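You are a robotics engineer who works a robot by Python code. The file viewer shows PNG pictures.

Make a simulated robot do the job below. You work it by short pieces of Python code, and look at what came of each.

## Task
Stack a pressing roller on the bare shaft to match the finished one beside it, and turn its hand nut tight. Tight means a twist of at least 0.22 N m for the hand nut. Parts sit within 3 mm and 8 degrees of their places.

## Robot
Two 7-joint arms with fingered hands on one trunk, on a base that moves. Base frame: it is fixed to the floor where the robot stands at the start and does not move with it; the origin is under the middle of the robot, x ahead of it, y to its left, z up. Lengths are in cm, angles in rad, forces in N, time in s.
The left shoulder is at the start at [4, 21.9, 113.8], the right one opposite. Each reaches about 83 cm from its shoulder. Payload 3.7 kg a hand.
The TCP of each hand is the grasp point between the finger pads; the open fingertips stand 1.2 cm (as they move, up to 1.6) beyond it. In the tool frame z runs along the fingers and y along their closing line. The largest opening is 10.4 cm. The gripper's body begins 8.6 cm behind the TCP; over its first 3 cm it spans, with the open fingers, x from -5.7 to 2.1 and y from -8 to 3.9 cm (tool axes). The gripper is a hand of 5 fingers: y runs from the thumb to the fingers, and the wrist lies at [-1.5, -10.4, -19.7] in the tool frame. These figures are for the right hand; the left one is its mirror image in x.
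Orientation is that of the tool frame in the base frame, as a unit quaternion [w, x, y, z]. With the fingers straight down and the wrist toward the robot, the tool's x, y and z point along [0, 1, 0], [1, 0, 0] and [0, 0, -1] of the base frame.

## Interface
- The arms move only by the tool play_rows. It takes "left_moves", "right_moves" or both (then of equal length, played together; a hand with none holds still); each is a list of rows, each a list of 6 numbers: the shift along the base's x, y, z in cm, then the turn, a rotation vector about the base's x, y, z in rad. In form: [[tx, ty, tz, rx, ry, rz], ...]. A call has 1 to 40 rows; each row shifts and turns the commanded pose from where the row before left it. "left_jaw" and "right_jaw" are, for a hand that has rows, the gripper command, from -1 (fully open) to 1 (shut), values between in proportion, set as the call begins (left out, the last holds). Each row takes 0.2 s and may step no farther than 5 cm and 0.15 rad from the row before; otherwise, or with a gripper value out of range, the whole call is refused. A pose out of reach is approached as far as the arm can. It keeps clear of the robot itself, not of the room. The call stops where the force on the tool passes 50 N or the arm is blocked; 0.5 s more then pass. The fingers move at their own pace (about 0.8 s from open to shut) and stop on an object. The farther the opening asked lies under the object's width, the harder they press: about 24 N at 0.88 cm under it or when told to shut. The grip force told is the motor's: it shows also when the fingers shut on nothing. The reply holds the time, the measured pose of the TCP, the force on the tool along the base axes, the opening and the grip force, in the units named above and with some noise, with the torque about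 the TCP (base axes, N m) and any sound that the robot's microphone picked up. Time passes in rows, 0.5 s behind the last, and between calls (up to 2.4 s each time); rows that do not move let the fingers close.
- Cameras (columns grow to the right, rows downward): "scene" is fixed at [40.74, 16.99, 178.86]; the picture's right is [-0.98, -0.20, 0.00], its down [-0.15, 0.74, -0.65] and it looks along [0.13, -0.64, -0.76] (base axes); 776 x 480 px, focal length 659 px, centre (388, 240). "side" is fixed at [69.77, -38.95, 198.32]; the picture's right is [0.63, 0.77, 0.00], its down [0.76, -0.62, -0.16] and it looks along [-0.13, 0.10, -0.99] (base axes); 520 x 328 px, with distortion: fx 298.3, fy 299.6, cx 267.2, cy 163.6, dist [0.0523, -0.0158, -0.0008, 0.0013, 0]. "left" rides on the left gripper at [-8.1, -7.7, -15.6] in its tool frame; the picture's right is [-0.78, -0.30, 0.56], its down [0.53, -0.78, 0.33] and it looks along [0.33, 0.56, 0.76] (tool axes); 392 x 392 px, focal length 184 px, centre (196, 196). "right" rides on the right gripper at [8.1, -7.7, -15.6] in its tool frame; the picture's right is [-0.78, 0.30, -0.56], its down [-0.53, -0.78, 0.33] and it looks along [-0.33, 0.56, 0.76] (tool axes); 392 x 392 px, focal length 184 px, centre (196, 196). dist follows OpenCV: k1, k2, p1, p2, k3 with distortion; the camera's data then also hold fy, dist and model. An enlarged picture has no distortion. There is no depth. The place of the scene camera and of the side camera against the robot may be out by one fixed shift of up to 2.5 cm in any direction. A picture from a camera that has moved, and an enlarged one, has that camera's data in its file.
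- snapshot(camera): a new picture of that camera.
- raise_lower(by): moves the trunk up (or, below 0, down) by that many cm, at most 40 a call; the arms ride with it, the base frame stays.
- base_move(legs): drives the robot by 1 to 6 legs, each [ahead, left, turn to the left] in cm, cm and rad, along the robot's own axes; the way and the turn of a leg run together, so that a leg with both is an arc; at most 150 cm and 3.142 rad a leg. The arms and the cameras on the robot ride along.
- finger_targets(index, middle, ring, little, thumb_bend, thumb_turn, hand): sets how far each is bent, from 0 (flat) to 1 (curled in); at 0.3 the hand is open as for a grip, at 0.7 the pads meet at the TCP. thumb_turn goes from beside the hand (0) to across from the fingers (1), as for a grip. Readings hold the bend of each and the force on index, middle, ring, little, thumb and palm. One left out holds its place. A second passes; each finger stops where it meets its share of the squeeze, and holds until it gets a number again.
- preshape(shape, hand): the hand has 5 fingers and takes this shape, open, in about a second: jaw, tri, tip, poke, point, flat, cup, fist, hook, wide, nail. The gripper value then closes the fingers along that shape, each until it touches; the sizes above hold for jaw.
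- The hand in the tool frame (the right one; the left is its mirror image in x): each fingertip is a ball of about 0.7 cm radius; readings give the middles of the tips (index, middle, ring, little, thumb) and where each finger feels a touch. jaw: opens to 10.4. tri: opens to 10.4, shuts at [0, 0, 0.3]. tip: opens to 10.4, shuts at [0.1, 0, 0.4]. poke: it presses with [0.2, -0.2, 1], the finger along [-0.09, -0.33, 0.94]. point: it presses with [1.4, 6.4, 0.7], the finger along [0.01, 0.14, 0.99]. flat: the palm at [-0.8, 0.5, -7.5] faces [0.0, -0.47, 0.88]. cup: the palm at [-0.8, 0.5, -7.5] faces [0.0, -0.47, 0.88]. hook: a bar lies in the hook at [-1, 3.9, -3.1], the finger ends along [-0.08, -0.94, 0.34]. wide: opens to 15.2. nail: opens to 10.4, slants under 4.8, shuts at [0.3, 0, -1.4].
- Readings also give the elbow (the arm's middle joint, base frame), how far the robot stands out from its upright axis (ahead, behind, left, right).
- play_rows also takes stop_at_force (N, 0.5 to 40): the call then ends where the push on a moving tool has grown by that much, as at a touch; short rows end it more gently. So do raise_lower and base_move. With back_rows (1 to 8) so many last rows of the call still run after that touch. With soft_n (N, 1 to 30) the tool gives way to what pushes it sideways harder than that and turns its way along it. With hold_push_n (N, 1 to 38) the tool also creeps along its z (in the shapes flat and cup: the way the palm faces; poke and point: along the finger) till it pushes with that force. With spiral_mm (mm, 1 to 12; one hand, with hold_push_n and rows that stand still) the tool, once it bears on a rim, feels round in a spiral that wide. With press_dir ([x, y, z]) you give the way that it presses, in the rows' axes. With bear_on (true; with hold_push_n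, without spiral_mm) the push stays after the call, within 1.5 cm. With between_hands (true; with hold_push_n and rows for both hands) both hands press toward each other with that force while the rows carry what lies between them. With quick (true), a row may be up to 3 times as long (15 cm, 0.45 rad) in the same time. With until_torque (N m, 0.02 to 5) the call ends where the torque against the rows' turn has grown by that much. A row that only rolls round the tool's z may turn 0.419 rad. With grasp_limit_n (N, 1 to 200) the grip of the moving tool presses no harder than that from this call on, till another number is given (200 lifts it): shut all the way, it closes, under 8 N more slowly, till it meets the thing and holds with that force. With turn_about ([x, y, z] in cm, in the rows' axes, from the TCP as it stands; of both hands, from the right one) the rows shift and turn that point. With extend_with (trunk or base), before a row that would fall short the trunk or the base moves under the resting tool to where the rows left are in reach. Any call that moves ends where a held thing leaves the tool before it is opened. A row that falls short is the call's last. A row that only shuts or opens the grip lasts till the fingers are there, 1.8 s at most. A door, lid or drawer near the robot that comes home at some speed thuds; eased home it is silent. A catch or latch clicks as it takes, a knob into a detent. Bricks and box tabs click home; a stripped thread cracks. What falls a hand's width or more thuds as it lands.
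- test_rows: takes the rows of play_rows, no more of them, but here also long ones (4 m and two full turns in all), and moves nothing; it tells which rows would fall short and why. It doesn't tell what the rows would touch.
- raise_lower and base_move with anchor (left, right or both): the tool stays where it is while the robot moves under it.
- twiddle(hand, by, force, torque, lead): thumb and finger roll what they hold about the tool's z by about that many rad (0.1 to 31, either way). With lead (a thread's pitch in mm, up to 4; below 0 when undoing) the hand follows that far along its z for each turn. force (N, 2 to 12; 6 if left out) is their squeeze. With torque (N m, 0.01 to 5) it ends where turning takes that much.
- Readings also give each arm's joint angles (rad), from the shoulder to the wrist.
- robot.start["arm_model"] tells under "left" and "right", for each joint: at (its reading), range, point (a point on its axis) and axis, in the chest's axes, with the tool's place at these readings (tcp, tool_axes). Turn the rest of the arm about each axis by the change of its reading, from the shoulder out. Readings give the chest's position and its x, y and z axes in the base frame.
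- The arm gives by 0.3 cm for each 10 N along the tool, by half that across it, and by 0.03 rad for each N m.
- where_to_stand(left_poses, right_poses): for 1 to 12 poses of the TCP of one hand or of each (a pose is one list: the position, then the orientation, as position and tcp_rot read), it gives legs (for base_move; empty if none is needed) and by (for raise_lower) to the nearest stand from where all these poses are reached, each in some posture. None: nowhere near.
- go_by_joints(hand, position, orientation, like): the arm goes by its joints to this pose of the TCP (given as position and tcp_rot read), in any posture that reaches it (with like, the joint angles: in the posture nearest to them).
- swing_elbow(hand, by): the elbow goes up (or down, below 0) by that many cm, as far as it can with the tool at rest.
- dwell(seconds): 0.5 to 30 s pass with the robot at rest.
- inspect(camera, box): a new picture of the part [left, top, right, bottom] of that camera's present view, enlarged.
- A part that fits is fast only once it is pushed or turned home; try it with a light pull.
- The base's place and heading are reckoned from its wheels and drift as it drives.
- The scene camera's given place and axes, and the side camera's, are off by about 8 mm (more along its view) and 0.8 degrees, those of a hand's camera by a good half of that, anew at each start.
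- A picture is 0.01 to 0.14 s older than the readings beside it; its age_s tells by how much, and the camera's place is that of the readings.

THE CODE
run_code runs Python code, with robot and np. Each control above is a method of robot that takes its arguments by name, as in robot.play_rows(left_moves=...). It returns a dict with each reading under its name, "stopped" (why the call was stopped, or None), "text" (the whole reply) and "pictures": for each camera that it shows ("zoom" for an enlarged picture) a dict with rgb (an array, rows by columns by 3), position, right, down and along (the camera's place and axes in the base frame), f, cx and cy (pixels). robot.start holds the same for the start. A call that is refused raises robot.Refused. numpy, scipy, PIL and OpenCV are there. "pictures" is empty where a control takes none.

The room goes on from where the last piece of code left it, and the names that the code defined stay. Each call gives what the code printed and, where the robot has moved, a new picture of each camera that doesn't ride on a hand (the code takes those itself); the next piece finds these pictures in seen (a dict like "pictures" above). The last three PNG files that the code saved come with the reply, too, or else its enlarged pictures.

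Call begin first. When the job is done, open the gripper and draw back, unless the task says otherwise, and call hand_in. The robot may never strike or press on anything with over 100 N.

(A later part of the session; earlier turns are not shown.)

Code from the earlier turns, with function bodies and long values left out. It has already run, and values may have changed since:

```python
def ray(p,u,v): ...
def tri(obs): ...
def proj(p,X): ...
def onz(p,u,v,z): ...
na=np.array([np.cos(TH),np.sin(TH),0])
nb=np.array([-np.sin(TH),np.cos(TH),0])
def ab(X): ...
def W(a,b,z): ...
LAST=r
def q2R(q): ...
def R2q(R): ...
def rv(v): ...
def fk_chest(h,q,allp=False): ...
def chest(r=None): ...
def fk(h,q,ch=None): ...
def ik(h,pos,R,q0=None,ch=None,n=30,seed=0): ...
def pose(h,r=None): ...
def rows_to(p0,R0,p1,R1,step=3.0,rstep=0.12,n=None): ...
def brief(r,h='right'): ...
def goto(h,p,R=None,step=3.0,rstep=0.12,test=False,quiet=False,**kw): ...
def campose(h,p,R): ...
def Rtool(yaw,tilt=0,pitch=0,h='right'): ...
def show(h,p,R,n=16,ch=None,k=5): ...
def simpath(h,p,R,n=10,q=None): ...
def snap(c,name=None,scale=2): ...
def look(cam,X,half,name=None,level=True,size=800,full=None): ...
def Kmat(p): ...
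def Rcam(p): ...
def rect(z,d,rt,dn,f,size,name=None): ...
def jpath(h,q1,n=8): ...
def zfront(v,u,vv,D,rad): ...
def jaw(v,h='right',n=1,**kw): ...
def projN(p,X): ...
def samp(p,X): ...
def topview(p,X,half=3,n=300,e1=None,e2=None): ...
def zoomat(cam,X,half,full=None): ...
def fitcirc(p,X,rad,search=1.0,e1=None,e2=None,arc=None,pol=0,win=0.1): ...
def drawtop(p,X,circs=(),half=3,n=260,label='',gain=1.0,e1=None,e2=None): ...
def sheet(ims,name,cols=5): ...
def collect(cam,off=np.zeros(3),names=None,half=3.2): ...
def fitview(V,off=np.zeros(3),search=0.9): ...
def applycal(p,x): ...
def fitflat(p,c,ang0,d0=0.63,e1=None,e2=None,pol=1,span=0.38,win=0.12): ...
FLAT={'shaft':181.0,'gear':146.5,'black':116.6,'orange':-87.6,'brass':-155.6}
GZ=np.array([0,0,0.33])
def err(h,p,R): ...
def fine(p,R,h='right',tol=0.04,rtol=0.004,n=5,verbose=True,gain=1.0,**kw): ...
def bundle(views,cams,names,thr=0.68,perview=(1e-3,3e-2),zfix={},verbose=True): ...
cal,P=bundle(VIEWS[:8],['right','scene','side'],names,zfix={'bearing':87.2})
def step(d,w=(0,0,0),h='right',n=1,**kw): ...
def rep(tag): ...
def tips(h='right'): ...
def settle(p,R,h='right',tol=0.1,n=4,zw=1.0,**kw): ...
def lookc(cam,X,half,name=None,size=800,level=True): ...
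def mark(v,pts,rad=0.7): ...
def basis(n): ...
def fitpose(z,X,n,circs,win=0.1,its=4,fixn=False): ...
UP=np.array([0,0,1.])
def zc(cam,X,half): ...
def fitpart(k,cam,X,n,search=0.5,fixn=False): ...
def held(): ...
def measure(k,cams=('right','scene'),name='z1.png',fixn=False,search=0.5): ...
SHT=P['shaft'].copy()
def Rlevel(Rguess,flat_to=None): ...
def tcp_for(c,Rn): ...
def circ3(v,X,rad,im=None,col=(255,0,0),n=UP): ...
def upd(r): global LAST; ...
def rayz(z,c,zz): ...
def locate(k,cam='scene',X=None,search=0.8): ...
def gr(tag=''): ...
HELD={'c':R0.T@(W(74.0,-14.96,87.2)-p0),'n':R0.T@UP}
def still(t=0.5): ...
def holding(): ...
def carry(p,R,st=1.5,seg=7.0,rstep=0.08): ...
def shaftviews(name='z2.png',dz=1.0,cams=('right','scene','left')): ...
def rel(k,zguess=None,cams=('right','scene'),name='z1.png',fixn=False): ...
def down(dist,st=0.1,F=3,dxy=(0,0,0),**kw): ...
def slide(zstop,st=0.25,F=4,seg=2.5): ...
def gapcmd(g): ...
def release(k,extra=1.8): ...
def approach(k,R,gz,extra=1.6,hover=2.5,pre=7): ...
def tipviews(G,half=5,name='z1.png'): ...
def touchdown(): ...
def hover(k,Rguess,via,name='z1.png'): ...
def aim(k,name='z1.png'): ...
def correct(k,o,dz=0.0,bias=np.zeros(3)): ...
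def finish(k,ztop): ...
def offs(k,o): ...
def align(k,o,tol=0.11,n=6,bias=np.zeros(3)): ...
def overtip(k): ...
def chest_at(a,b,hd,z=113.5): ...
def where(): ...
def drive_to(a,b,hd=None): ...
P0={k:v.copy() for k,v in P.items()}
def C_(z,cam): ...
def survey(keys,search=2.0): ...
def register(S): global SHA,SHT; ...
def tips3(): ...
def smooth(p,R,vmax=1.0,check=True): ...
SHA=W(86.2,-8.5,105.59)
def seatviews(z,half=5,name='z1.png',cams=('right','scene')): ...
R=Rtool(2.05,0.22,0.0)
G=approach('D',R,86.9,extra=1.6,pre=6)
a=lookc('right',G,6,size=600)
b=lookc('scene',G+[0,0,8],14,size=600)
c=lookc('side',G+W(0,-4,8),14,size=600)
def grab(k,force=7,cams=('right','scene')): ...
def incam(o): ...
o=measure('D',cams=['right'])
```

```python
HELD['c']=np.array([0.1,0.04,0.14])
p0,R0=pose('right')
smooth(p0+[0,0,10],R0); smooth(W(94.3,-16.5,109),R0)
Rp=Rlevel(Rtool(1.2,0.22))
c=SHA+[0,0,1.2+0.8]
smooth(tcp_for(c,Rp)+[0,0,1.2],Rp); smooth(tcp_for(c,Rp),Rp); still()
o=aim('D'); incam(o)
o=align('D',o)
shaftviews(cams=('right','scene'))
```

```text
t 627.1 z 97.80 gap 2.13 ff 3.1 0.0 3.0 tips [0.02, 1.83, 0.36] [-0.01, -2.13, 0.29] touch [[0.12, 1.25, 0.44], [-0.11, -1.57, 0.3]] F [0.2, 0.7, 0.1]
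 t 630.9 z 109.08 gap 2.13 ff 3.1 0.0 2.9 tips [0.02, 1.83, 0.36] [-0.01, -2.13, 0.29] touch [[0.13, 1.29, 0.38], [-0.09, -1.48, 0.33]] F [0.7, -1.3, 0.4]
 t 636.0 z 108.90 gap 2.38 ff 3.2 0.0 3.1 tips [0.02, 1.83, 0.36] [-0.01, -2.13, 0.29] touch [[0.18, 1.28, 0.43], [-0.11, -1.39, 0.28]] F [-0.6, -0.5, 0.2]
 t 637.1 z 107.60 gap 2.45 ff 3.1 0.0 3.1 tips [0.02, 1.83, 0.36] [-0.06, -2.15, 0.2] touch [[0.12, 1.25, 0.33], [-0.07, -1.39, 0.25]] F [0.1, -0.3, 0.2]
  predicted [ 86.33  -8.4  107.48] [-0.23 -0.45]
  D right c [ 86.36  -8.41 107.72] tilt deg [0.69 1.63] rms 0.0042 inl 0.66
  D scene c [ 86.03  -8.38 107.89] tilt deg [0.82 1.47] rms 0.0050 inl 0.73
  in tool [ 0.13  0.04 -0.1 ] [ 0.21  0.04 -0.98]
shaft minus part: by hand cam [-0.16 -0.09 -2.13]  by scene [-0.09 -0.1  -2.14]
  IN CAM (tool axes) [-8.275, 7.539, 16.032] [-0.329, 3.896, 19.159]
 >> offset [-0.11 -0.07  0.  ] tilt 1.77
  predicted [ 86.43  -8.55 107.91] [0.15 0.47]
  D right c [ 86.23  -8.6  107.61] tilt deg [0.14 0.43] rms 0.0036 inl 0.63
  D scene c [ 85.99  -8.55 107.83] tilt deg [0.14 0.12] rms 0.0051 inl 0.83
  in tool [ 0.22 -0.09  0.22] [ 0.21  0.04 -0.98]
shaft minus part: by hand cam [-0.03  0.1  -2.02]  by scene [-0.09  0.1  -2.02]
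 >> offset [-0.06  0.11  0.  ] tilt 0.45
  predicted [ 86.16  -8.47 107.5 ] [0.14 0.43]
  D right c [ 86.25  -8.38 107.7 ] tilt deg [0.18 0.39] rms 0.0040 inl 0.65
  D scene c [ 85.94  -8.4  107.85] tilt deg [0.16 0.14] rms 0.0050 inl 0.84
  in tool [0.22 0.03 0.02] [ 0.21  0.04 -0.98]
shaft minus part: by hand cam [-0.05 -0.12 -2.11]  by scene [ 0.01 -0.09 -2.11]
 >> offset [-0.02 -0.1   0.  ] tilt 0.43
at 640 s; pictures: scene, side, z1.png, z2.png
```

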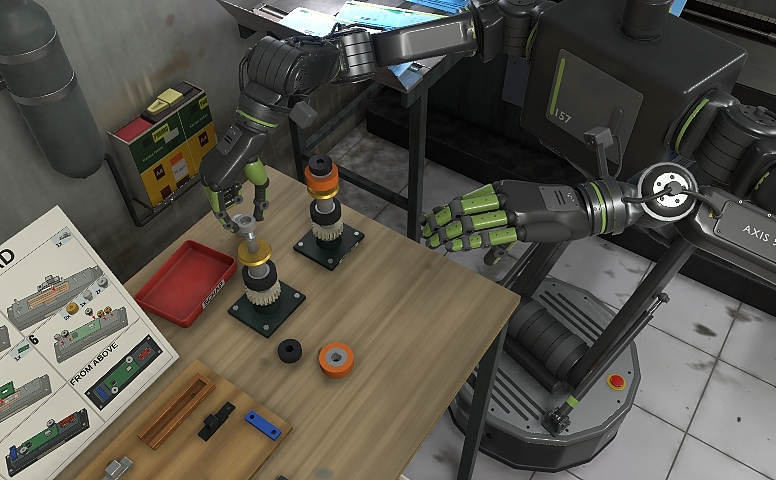

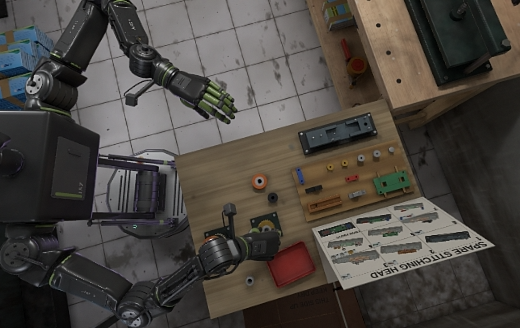

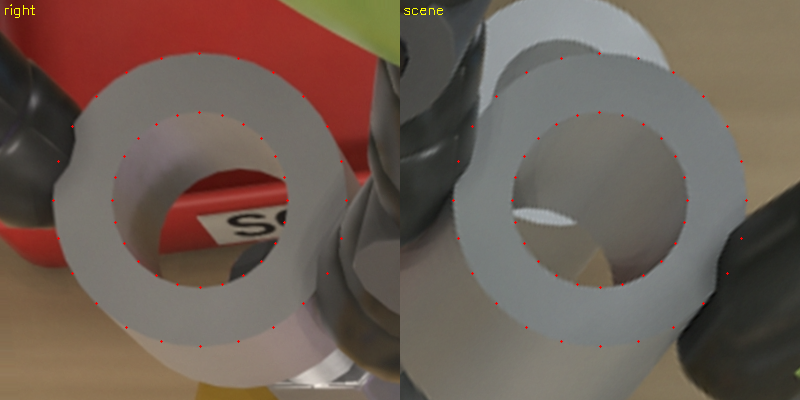

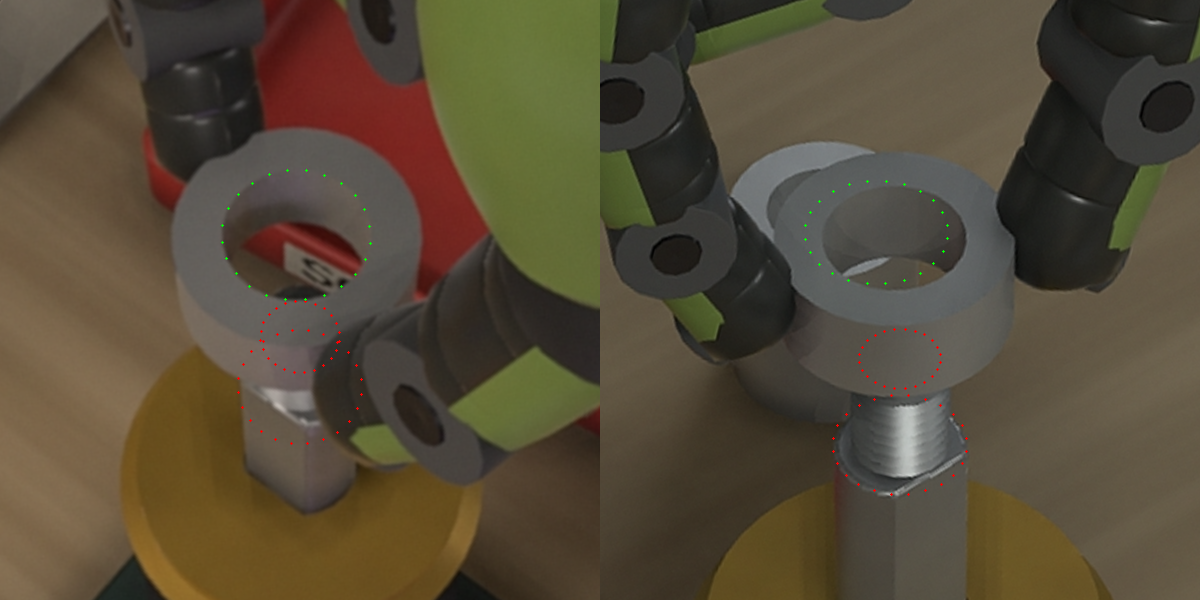

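```python
ok,o=overtip('D'); incam(o)
x=rel('D')
```

```text
t 643.0 z 105.71 gap 2.22 ff 2.7 0.0 2.7 tips [0.02, 1.83, 0.36] [0.0, -2.09, 0.25] touch [[0.09, 1.28, 0.35], [0.0, -1.51, 0.33]] F [0.0, 0.0, 0.0]
 t 643.5 z 105.74 gap 2.22 ff 2.6 0.0 2.7 tips [0.02, 1.83, 0.36] [0.0, -2.09, 0.25] touch [[0.09, 1.38, 0.45], [-0.03, -1.5, 0.3]] F [0.13, -0.1, 0.13]
  predicted [ 86.07  -8.51 105.77] [0.18 0.39]
  D right c [ 86.07  -8.48 105.64] tilt deg [-0.15 -1.04] rms 0.0034 inl 0.71
  D scene c [ 85.75  -8.52 105.86] tilt deg [-0.08 -1.36] rms 0.0044 inl 0.81
  in tool [0.2  0.05 0.15] [ 0.2   0.01 -0.98]
shaft minus part: by hand cam [ 0.13 -0.02 -0.05]  by scene [ 0.15  0.07 -0.05]
  IN CAM (tool axes) [-8.219, 7.556, 16.09] [-0.376, 3.929, 19.183]
  D right c [ 86.07  -8.48 105.64] tilt deg [-0.17 -1.  ] rms 0.0036 inl 0.70
   tip r 0.555 inl 0.59 offset if dz=-0.05: [-0.03 -0.05 -0.05]
  D scene c [ 85.75  -8.53 105.85] tilt deg [-0.07 -1.38] rms 0.0044 inl 0.81
   tip r 0.493 inl 0.90 offset if dz=-0.05: [ 0.14  0.07 -0.05]
  tip minus bore centre [ 0.09  0.   -0.1 ] res [ 0.1  -0.01 -0.1   0.01 -0.01]
at 644 s; pictures: scene, side, z1.png
```

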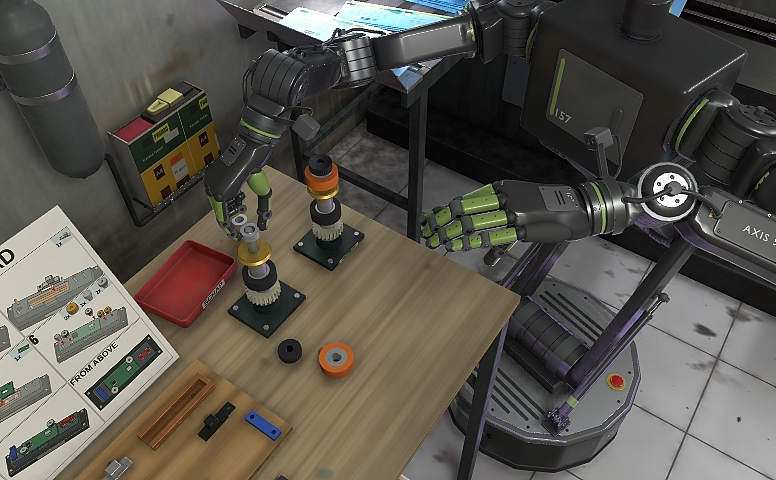

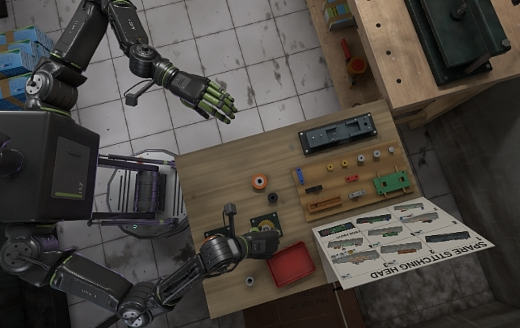

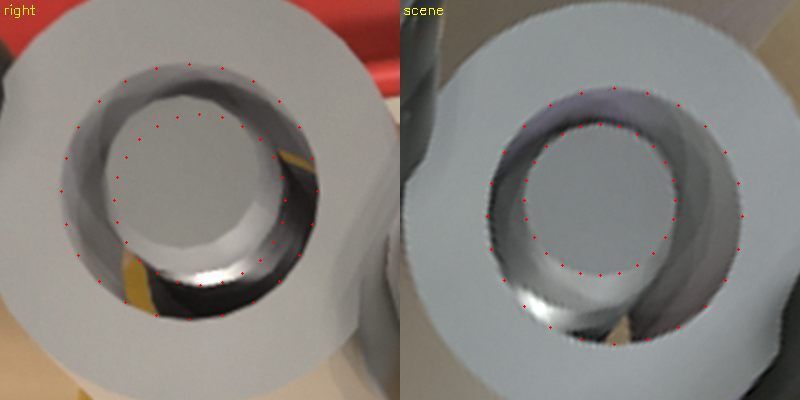

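```python
step(W(0.12,0.04,0),n=2); still(); o=aim('D'); o=align('D',o,tol=0.09,n=3)
r=down(1.3,F=2)
if not r['stopped']:
    still(); o=measure('D',cams=['right'],search=0.2); incam(o)
    r=down(2.8,st=0.12,F=2); still(); gr(); print(ab(held()[0]))
seatviews(103,4)
```

```text
predicted [ 86.32  -8.33 105.65] [-0.15 -1.04]
  D right c [ 86.35  -8.51 105.62] tilt deg [-0.17 -1.1 ] rms 0.0035 inl 0.61
  D scene c [ 86.07  -8.57 105.75] tilt deg [-0.28 -1.34] rms 0.0047 inl 0.84
  in tool [ 0.11 -0.1   0.15] [ 0.2   0.01 -0.98]
shaft minus part: by hand cam [-0.15  0.01 -0.03]  by scene [-0.09  0.06 -0.03]
 >> offset [-0.12  0.01  0.  ] tilt 1.12
  predicted [ 86.08  -8.49 105.51] [-0.19 -0.52]
  D right c [ 86.13  -8.33 105.79] tilt deg [-0.04 -0.33] rms 0.0035 inl 0.65
  D scene c [ 85.89  -8.47 105.84] tilt deg [-0.07 -0.54] rms 0.0045 inl 0.81
  in tool [ 0.17  0.07 -0.12] [ 0.2   0.01 -0.98]
shaft minus part: by hand cam [ 0.07 -0.17 -0.2 ]  by scene [ 0.13 -0.08 -0.2 ]
 >> offset [ 0.1  -0.13  0.  ] tilt 0.33
  predicted [ 86.24  -8.66 105.89] [-0.04 -0.33]
  D right c [ 86.23  -8.58 105.84] tilt deg [-0.1 -0.3] rms 0.0038 inl 0.64
  D scene c [ 85.95  -8.64 105.9 ] tilt deg [-0.07 -0.61] rms 0.0046 inl 0.83
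  in tool [ 0.2   0.13 -0.06] [ 0.2   0.01 -0.98]
shaft minus part: by hand cam [-0.03  0.08 -0.25]  by scene [ 0.07  0.1  -0.25]
 >> offset [0.02 0.09 0.  ] tilt 0.31
 t 649.9 z 104.44 gap 2.33 ff 3.3 0.0 2.5 tips [0.02, 1.83, 0.36] [0.09, -2.05, 0.3] touch [[0.11, 1.26, 0.38], [0.02, -1.44, 0.38]] F [2.0, 0.3, -0.1]
  predicted [ 86.29  -8.41 104.53] [-0.1 -0.3]
  D right c [ 86.14  -8.42 104.63] tilt deg [-3.67  1.25] rms 0.0040 inl 0.69
  in tool [ 0.35  0.07 -0.13] [ 0.27  0.02 -0.96]
  IN CAM (tool axes) [-8.224, 7.548, 16.06] [-0.367, 3.884, 19.165]
!! stopped in row 19 (right hand): the force on the tool changed by as much as was asked; the commanded pose now lies on the row's line, as far along as the tool got {}
 t 654.8 z 102.18 gap 2.14 ff 3.7 0.0 2.8 tips [0.02, 1.83, 0.36] [-0.08, -2.12, 0.35] touch [[0.08, 1.2, 0.47], [-0.18, -1.48, 0.37]] F [0.5, 0.8, 0.3]
 t 655.3 z 102.18 gap 2.14 ff 3.6 0.0 3.0 tips [0.02, 1.83, 0.36] [-0.08, -2.12, 0.35] touch [[0.09, 1.29, 0.39], [-0.22, -1.6, 0.35]] F [1.31, 0.53, 0.15]
[ 86.09  -8.42 102.38]
at 655 s; pictures: scene, side, z1.png
```

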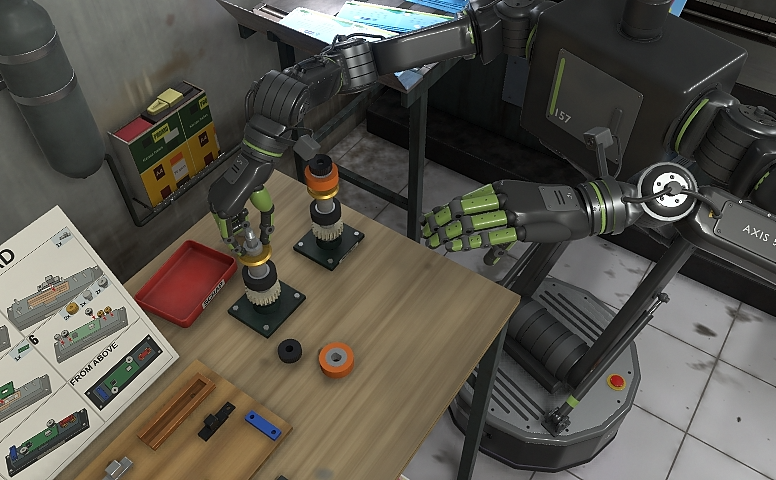

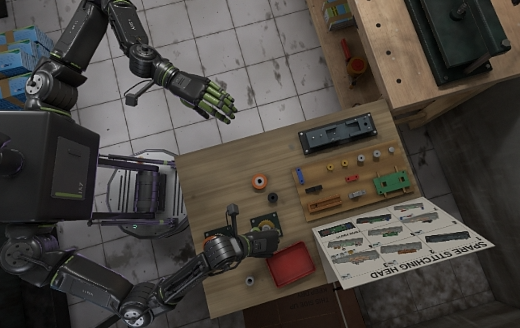

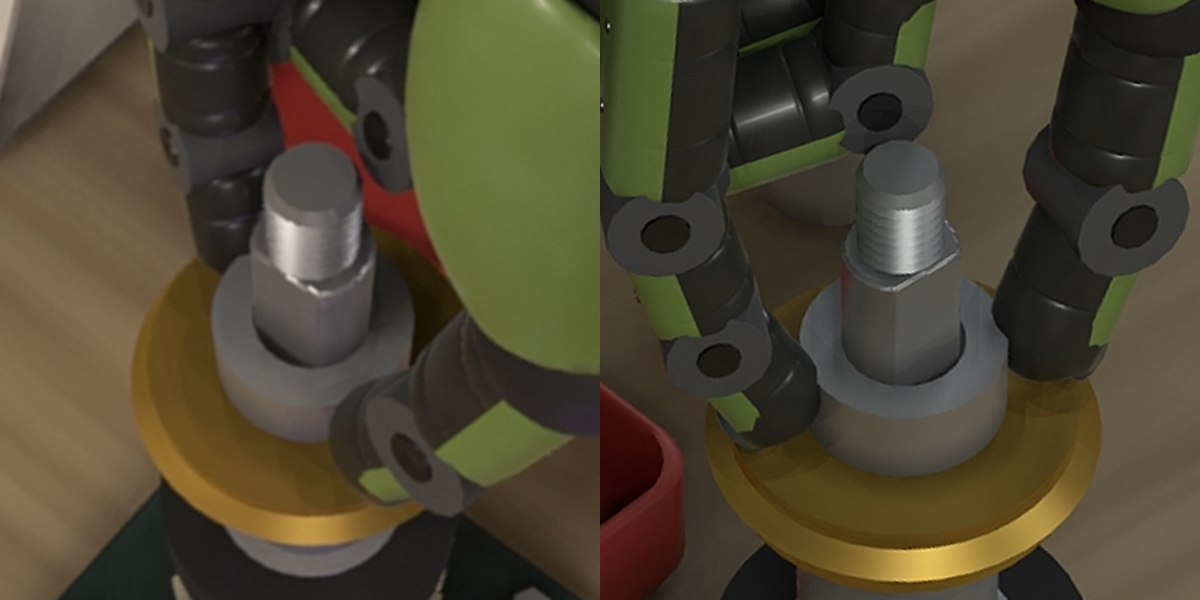

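```python
jaw(gapcmd(4.8),n=3); gr('open')
step([0,0,8],n=8)
b=lookc('scene',SHT-[0,0,6],9,'z1.png',size=700)
goto('right',W(91,-36,118),Rtool(1.275,0.3))
r=drive_to(19.5,-66)
if not r['stopped']: r=drive_to(17.5,-41)
if not r['stopped']: r=upd(robot.base_move(legs=[[0,0,float(-0.03-where()[1])]])); print(where(),r['stopped'])
```

```text
open t 656.9 z 102.18 gap 4.87 ff 0.0 0.0 0.1 tips [-0.04, 3.13, 0.51] [-0.06, -3.2, 0.34] touch [] F [0.52, 0.06, -0.06]
right t 661.7 ab [ 91.24 -36.05 117.6 ] F [0.1, -0.3, 0.3] T [0.0, -0.02, -0.02] gap 4.87 grip 0.0 ff [0.0, 0.0, 0.0, 0.1, 0.1, 0.1] q [1.396, 1.171, -0.517, 1.979, 1.587, -1.773, 0.846] elb [104.84 -64.77 114.17] stopped None
    right joints allow a turn about the tool's z of : [2.269, -2.094]
(array([ 19.5 , -66.36]), 1.286) None
(array([ 17.32, -41.14]), 1.285) None
(array([ 17.43, -40.7 ]), 0.021999999999999964) None
at 671 s; pictures: scene, side, z1.png
```

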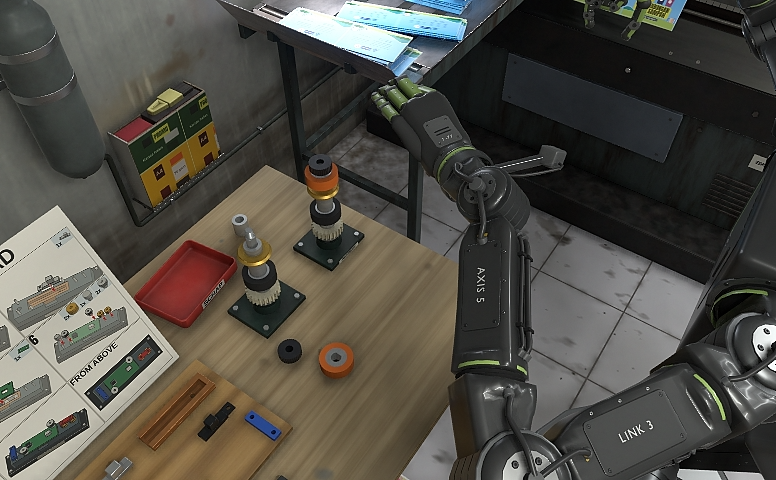

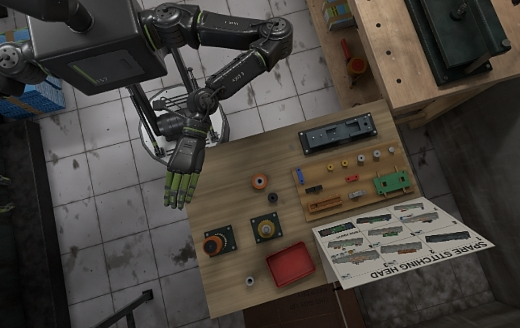

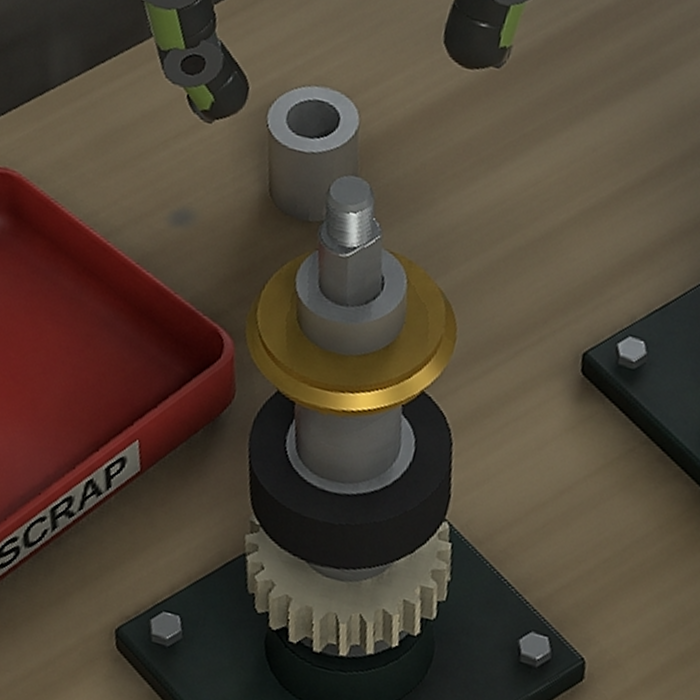

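```python
r=upd(robot.base_move(legs=[[0,0,float(-0.03-where()[1])]])); print(where(),r['stopped'])
r=drive_to(19.5,2)
goto('right',W(72,-14,114),Rtool(0.0,0.3)); still()
for k in ['brass','D','bearing','gear','black','A','B']: P0.pop(k,None)
S3=survey(['C','pat','orange','nut'],search=2.6)
z=zc('right',SHT,4); 
v=lookc('right',SHT,5,'z2.png',size=600)
```

```text
(array([ 17.15, -40.79]), -0.031000000000000028) None
(array([19.91,  2.22]), -0.030000000000000027) None
right t 676.5 ab [ 72.2  -13.83 114.1 ] F [-0.7, -0.2, -0.2] T [-0.02, 0.02, 0.01] gap 4.87 grip 0.1 ff [0.0, 0.0, 0.0, 0.0, 0.0, 0.0] q [1.489, 0.646, -0.799, 1.717, 1.208, -1.688, 0.948] elb [ 48.62 -38.66 113.2 ] stopped None
    right joints allow a turn about the tool's z of : [2.094, -2.094]
C [101.39 -18.15  89.11] shift [0.04 0.77 0.  ] r 0.830 inl 0.93
pat [ 84.21 -24.11 106.27] shift [-1.72  1.47  0.  ] r 0.560 inl 0.41
orange [69.37 -6.06 88.01] shift [-0.16  0.34  0.  ] r 1.702 inl 1.00
nut [76.38 -2.97 88.02] shift [-0.2   0.45  0.  ] r 0.628 inl 0.82
at 677 s; pictures: scene, side, z1.png, z2.png
```

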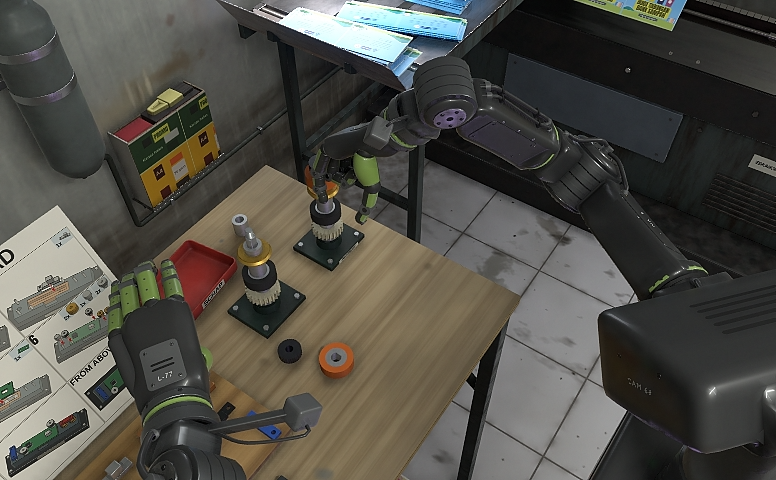

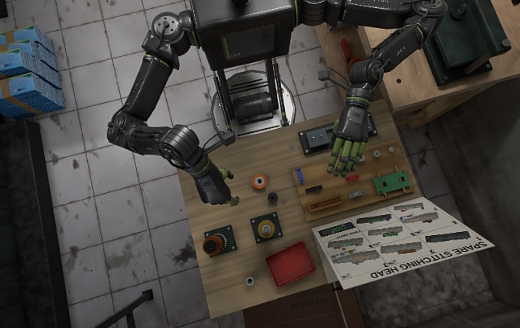

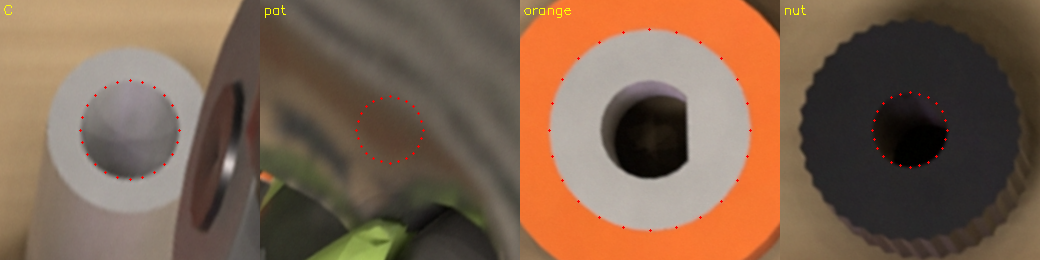

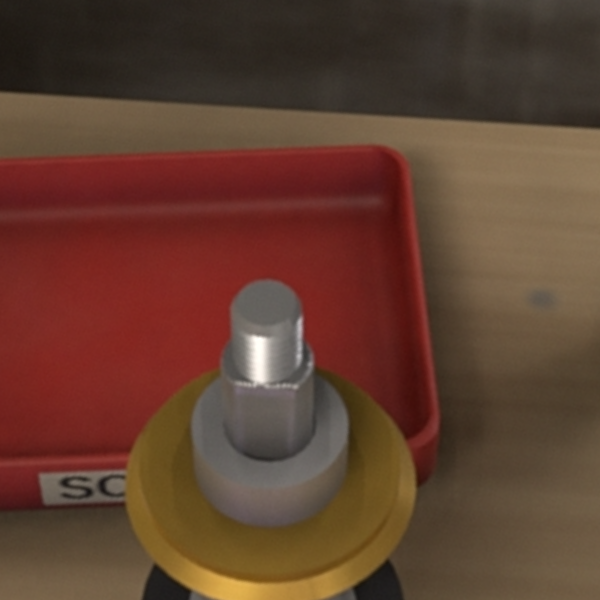

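```python
register(S3)
z=zc('right',SHT,2.5); t,rr,rms,inl=fitcirc(z,SHT,0.49,search=0.3,win=0.05); print('tip',ab(t),rr,inl,'model',ab(SHT))
SHA=SHT+W(0.12,-0.07,0)
r=upd(robot.raise_lower(by=3)); print(r['chest position'],r['trunk travel left (down, up)'])
goto('left',W(75.5,17,105),Rtool(-0.5,0.1,0.9,'left'))
upd(robot.preshape(shape='tri',hand='right'))
R=Rtool(1.0,0.03,0.005); G=P['orange'].copy(); G[2]=87.1
simpath('right',G-R@GZ,R,n=3); t=goto('right',G-R@GZ,R,test=True)
simpath('right',SHT+[0,0,3.3],Rtool(-0.6,0),n=2); t=goto('right',SHT+[0,0,3.3],Rtool(-0.6,0),test=True)
print(FLAT)
```

```text
ang deg -0.8355795788969731 {'C': [0.02, -0.01], 'orange': [-0.01, 0.0], 'nut': [-0.01, 0.01]} shaft [ 85.94  -8.01 105.59]
tip [ 85.95  -8.03 105.59] 0.49816534688986347 0.8666666666666667 model [ 85.94  -8.01 105.59]
[18.95, -6.18, 116.8] [-40.6, 6.6]
left t 679.9 ab [ 75.5   16.9  104.94] F [0.4, 0.8, -0.2] T [0.01, 0.0, -0.02] gap 10.38 grip 0.1 ff [0.1, 0.1, 0.1, 0.0, 0.0, 0.1] q [0.958, 1.154, -1.122, 2.056, -0.185, -0.305, 1.555] elb [ 37.64  51.41 109.51] stopped None
    left joints allow a turn about the tool's z of : [5.061, -2.443]
   0.00 0.56 [ 1.27  0.7  -0.85  1.82  1.21 -1.45  0.65] [ 46.82 -39.87 110.77]
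   0.00 0.71 [ 1.1   0.68 -0.95  1.81  1.2  -1.25  0.29] [ 45.72 -39.29 106.42]
   0.00 0.83 [ 0.98  0.6  -1.06  1.68  1.22 -1.11 -0.13] [ 45.47 -37.14 102.78]
every row is in reach
right fingertips at the last pose, as now bent (base frame): [[65.2, -30.0, 87.1], [66.3, -31.4, 87.0], [61.7, -36.5, 92.8], [62.2, -37.6, 93.4], [55.9, -37.1, 87.2]]
   0.00 0.27 [ 1.56  0.42 -1.02  1.45  0.93 -1.74  1.12] [ 52.35 -32.08 117.71]
   0.00 0.31 [ 1.63  0.06 -1.2   0.87  0.74 -1.7   1.2 ] [ 54.72 -20.94 119.73]
every row is in reach
right fingertips at the last pose, as now bent (base frame): [[78.9, -46.9, 108.6], [77.5, -48.0, 108.5], [72.7, -43.2, 114.3], [71.6, -43.6, 115.0], [72.1, -37.4, 108.7]]
{'shaft': np.float64(180.16442042110302), 'gear': np.float64(145.66442042110302), 'black': np.float64(149.16442042110302), 'orange': np.float64(-88.43557957889696), 'brass': np.float64(-156.43557957889698)}
at 682 s; pictures: scene, side, 1198_zoom.png
```

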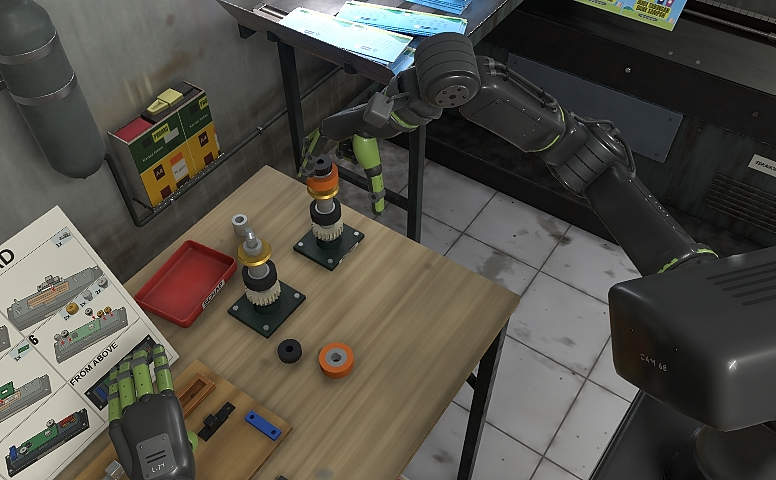

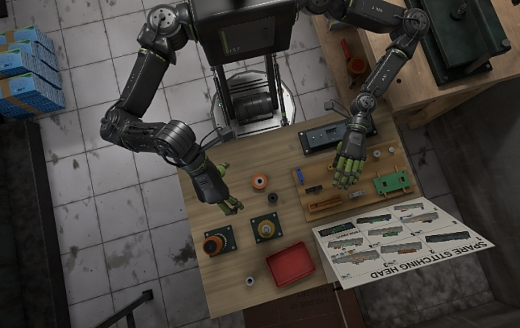

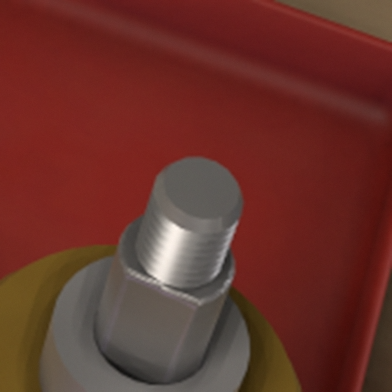

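```python
R=Rtool(1.2,0.03,0.005)
goto('right',W(69.4,-7,102),R,quiet=True)
G=approach('orange',R,87.15,extra=1.4,pre=7)
step([0,0,-0.35],n=2); still(); gr(); print([ab(t) for t in tips3()])
a=lookc('right',G,6,size=600); b=lookc('left',G,7,size=600)
sheet([mark(a,tips3()),b['rgb']],'z2.png',2)
o=grab('orange',force=8,cams=['right']); incam(o)
```

```text
err [0.14, -0.12, -0.06] [0.0053, 0.0018, -0.0005]
  orange right c [69.27 -6.13 87.98] tilt deg [0. 0.] rms 0.0081 inl 0.81
located [69.26 -6.13 88.  ] was [69.38 -6.06 88.01]
   err [0.01, -0.07, 0.08] [-0.0008, -0.0021, -0.0061]
 t 697.9 z 87.47 gap 6.77 ff 0.0 0.0 0.0 tips [0.91, 4.15, 0.39] [0.06, -4.18, 0.29] touch [] F [-0.08, -0.21, 0.05]
[array([69.85, -1.91, 87.13]), array([71.49, -2.53, 87.11]), array([67.66, -9.99, 87.16])]
shut t 699.4 z 87.45 gap 4.74 ff 3.0 3.1 6.2 tips [0.92, 3.0, 0.4] [-0.02, -3.3, 0.36] touch [[0.86, 2.51, 0.39], [-0.7, 2.51, 0.36], [0.14, -2.75, 0.3]] F [-0.16, -0.2, -0.05]
  predicted [69.26 -6.13 88.  ] [ 0. -0.]
  orange right c [69.43 -5.99 88.06] tilt deg [0.01 0.7 ] rms 0.0070 inl 0.67
  flat -89.0 d 0.643 q 1.00
  in tool [-0.13  0.17 -0.57] [ 0.04  0.02 -1.  ]
lift t 701.1 z 88.26 gap 4.53 ff 3.5 4.1 7.5 tips [0.92, 3.0, 0.4] [0.03, -3.16, 0.27] touch [[0.78, 2.51, 0.44], [-0.66, 2.51, 0.43], [0.13, -2.75, 0.35]] F [0.3, -0.8, -0.4]
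hold t 702.6 z 88.21 gap 4.53 ff 3.4 4.1 7.5 tips [0.92, 3.0, 0.4] [0.03, -3.16, 0.27] touch [[0.84, 2.49, 0.4], [-0.68, 2.53, 0.43], [0.1, -2.65, 0.36]] F [0.02, 0.16, -0.65]
  predicted [69.57 -5.99 88.78] [0.01 0.7 ]
  orange right c [69.33 -6.06 88.84] tilt deg [-0.13  0.8 ] rms 0.0072 inl 0.67
  flat -85.0 d 0.624 q 0.78
  in tool [ 0.08  0.03 -0.63] [ 0.04  0.02 -1.  ]
  IN CAM (tool axes) [-8.389, 7.574, 15.405] [0.047, 3.705, 18.744]
at 703 s; pictures: scene, side, z2.png, z1.png
```

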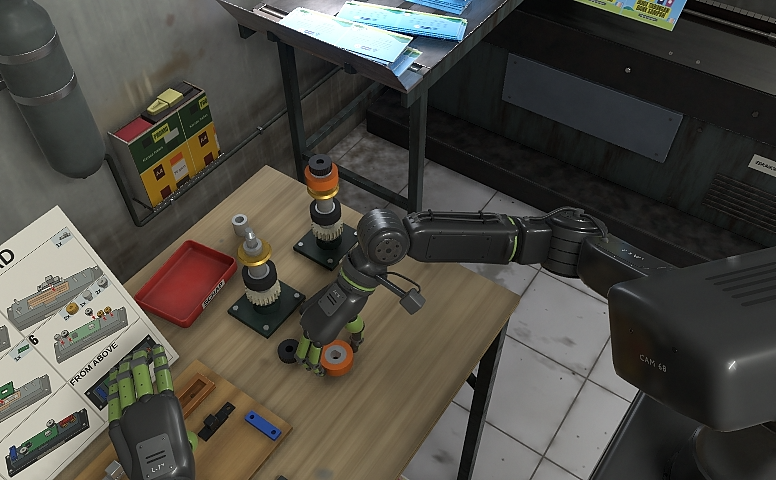

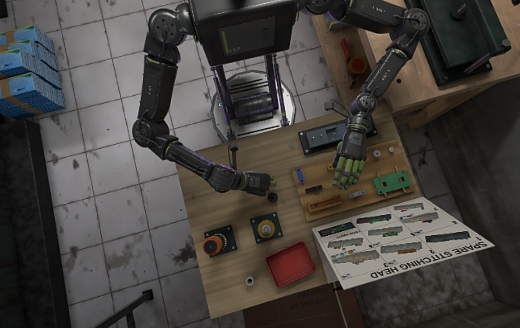

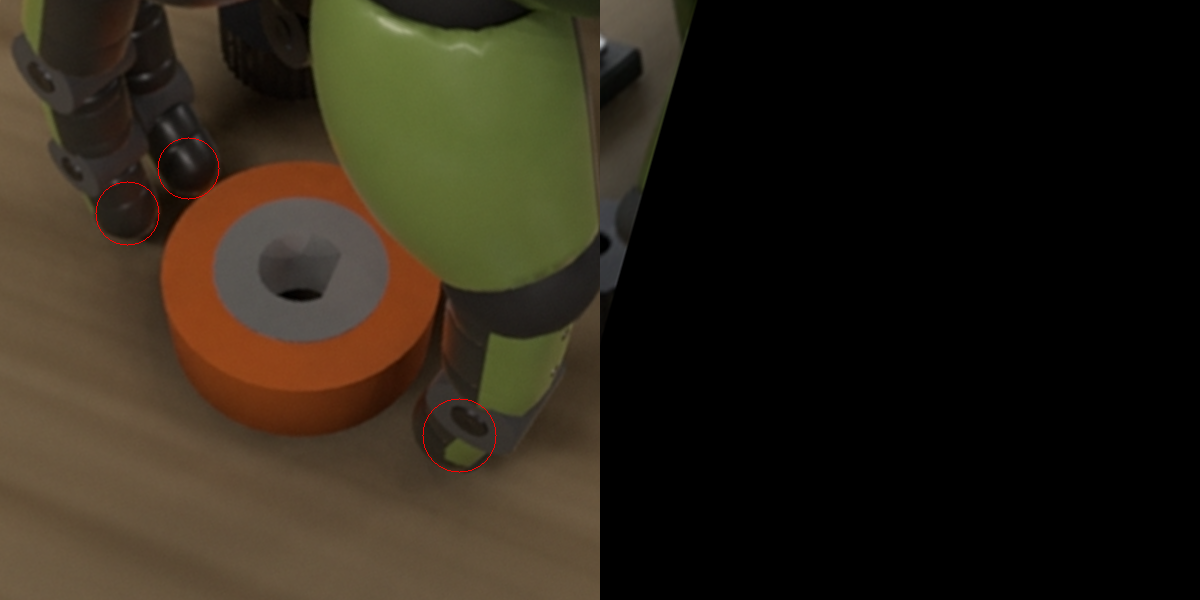

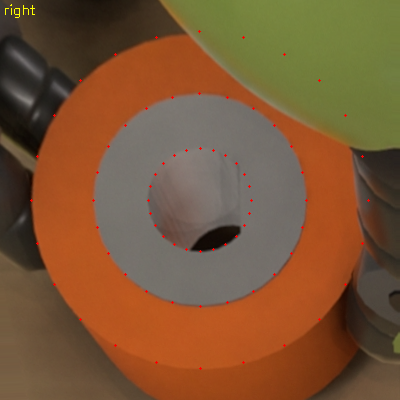

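```python
p0,R0=pose('right'); a=np.radians(-89); HELD['f']=R0.T@(np.cos(a)*na+np.sin(a)*nb); HELD['c']=np.array([0,0.08,-0.6])
Rp=Rlevel(R0,FLAT['shaft']); c=SHA+[0,0,2.0+0.8]; pt=tcp_for(c,Rp)
smooth(W(69.3,-7,98),R0)
smooth(W(74,-9,106),rv([0,0,-0.8])@R0)
smooth(W(78,-9,pt[2]+1.2),Rp)
smooth(pt+[0,0,1.0],Rp); smooth(pt,Rp); still()
o=aim('orange'); incam(o)
o=align('orange',o,bias=W(-0.02,0,0))
shaftviews()
```

```text
t 706.2 z 98.08 gap 4.53 ff 3.4 4.0 7.5 tips [0.92, 3.0, 0.4] [0.03, -3.16, 0.27] touch [[0.87, 2.58, 0.44], [-0.7, 2.49, 0.46], [0.15, -2.64, 0.23]] F [0.2, -0.1, -0.5]
 t 710.8 z 106.11 gap 4.53 ff 3.5 4.1 7.5 tips [0.92, 3.0, 0.4] [0.03, -3.16, 0.27] touch [[0.72, 2.54, 0.39], [-0.67, 2.52, 0.42], [0.14, -2.65, 0.31]] F [0.4, -0.3, -1.1]
 t 715.1 z 109.12 gap 4.53 ff 3.6 4.0 7.6 tips [0.92, 3.0, 0.4] [0.03, -3.16, 0.27] touch [[0.82, 2.45, 0.46], [-0.67, 2.51, 0.45], [0.09, -2.74, 0.28]] F [0.3, 0.8, -0.6]
 t 718.2 z 108.56 gap 4.53 ff 3.6 4.0 7.5 tips [0.92, 3.0, 0.4] [0.03, -3.16, 0.27] touch [[0.75, 2.52, 0.42], [-0.67, 2.5, 0.35], [0.1, -2.71, 0.31]] F [-0.5, 0.1, -0.4]
 t 719.1 z 107.80 gap 4.53 ff 3.5 4.2 7.5 tips [0.92, 3.0, 0.4] [0.03, -3.16, 0.27] touch [[0.75, 2.48, 0.45], [-0.75, 2.48, 0.43], [0.08, -2.7, 0.28]] F [-0.4, -0.1, -1.3]
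  predicted [ 85.97  -8.08 108.4 ] [-0.02  0.27]
  orange right c [ 85.88  -7.95 108.35] tilt deg [-0.37 -0.19] rms 0.0072 inl 0.67
  flat -180.1 d 0.640 q 1.00
  orange scene c [ 86.05  -7.91 108.18] tilt deg [-0.32  0.96] rms 0.0091 inl 0.47
  in tool [ 0.08 -0.06 -0.55] [ 0.03  0.01 -1.  ]
shaft minus part: by hand cam [ 0.18 -0.13 -2.76]  by scene [ 0.03 -0.2  -2.76]
  IN CAM (tool axes) [-8.289, 7.571, 15.461] [0.034, 3.703, 18.744]
 >> offset [ 0.07 -0.17  0.  ] tilt 0.41
  predicted [ 85.92  -8.12 108.38] [-0.37 -0.19]
  orange right c [ 85.8   -8.04 108.37] tilt deg [-0.32 -0.27] rms 0.0066 inl 0.69
  flat 180.3 d 0.639 q 1.00
  orange scene c [ 86.11  -8.02 108.1 ] tilt deg [-0.26  0.9 ] rms 0.0085 inl 0.48
  in tool [ 0.11 -0.2  -0.54] [ 0.03  0.02 -1.  ]
shaft minus part: by hand cam [ 0.27 -0.04 -2.78]  by scene [ 0.04 -0.15 -2.78]
 >> offset [ 0.12 -0.1   0.  ] tilt 0.41
  predicted [ 85.95  -8.11 108.4 ] [-0.32 -0.27]
  orange right c [ 86.02  -8.18 108.47] tilt deg [-0.41 -0.11] rms 0.0070 inl 0.67
  flat -179.5 d 0.641 q 1.00
  orange scene c [ 86.13  -8.08 108.3 ] tilt deg [-0.39  0.93] rms 0.0087 inl 0.46
  in tool [ 0.08 -0.11 -0.6 ] [ 0.03  0.01 -1.  ]
shaft minus part: by hand cam [ 0.04  0.1  -2.88]  by scene [-0.06 -0.03 -2.88]
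 >> offset [-0.05  0.03  0.  ] tilt 0.42
at 722 s; pictures: scene, side, z1.png, z2.png
```

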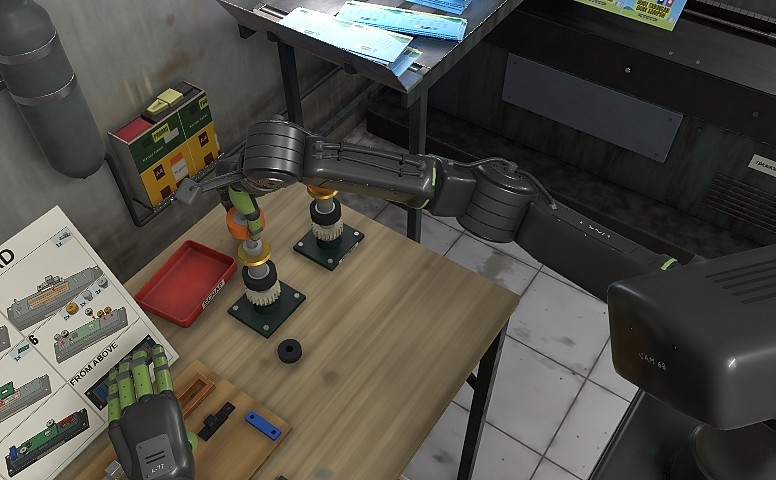

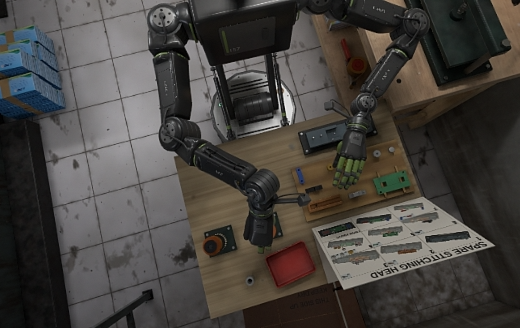

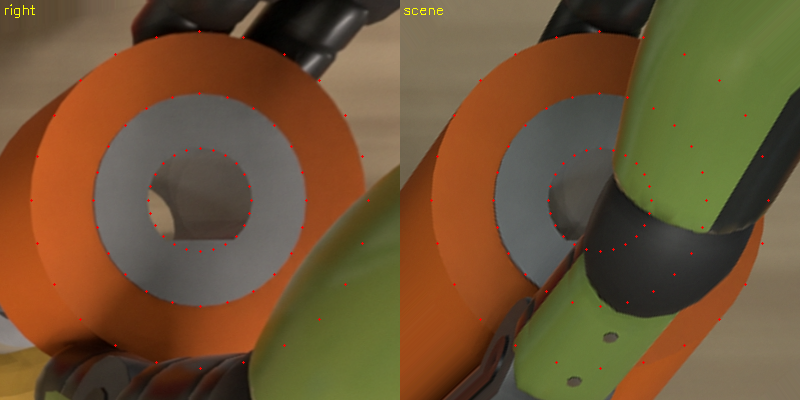

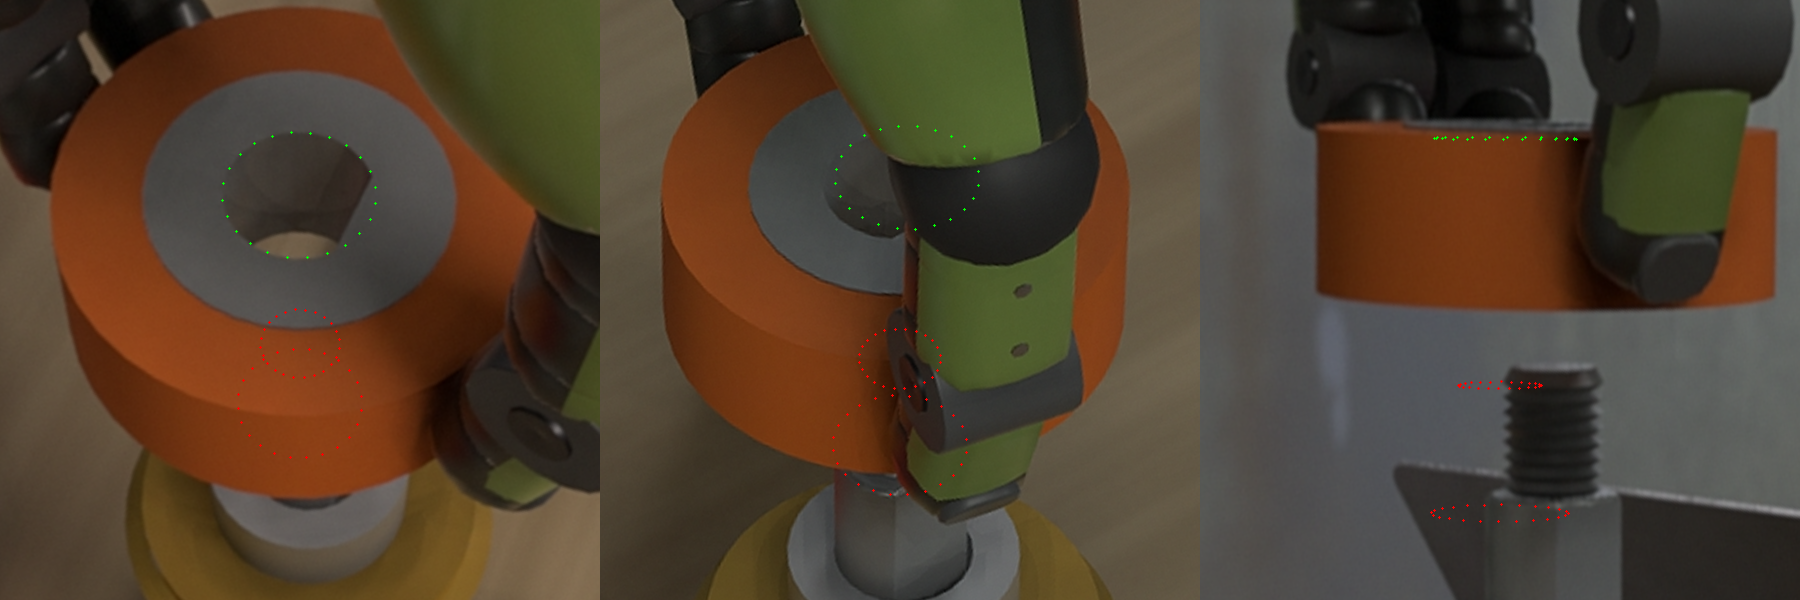

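```python
step(W(-0.05,-0.04,-0.2),n=2); still()
ok,o=overtip('orange')
d,t=offs('orange',o); print(ab(d),t)
l=lookc('left',SHT,4,'z2.png',size=600)
```

```text
t 726.0 z 105.97 gap 4.54 ff 3.5 4.1 7.5 tips [0.92, 3.0, 0.4] [-0.02, -3.35, 0.32] touch [[0.79, 2.62, 0.37], [-0.64, 2.47, 0.36], [0.1, -2.69, 0.32]] F [1.0, -0.2, -0.8]
 t 726.5 z 105.98 gap 4.54 ff 3.7 4.1 7.5 tips [0.92, 3.0, 0.4] [-0.02, -3.35, 0.32] touch [[0.76, 2.38, 0.41], [-0.69, 2.54, 0.45], [0.07, -2.67, 0.32]] F [0.17, -0.18, -0.47]
  predicted [ 85.91  -7.92 106.59] [-0.41 -0.11]
  orange right c [ 85.92  -8.06 106.49] tilt deg [-0.43 -0.07] rms 0.0064 inl 0.71
  flat -180.2 d 0.636 q 0.95
  orange scene c [ 86.01  -7.95 106.43] tilt deg [-0.44  0.82] rms 0.0086 inl 0.47
  in tool [-0.05 -0.04 -0.51] [ 0.03  0.01 -1.  ]
shaft minus part: by hand cam [ 0.14 -0.02 -0.9 ]  by scene [-0.02 -0.1  -0.9 ]
[ 0.04 -0.06  0.  ] 0.43482096893849914
at 727 s; pictures: scene, side, z1.png, z2.png
```

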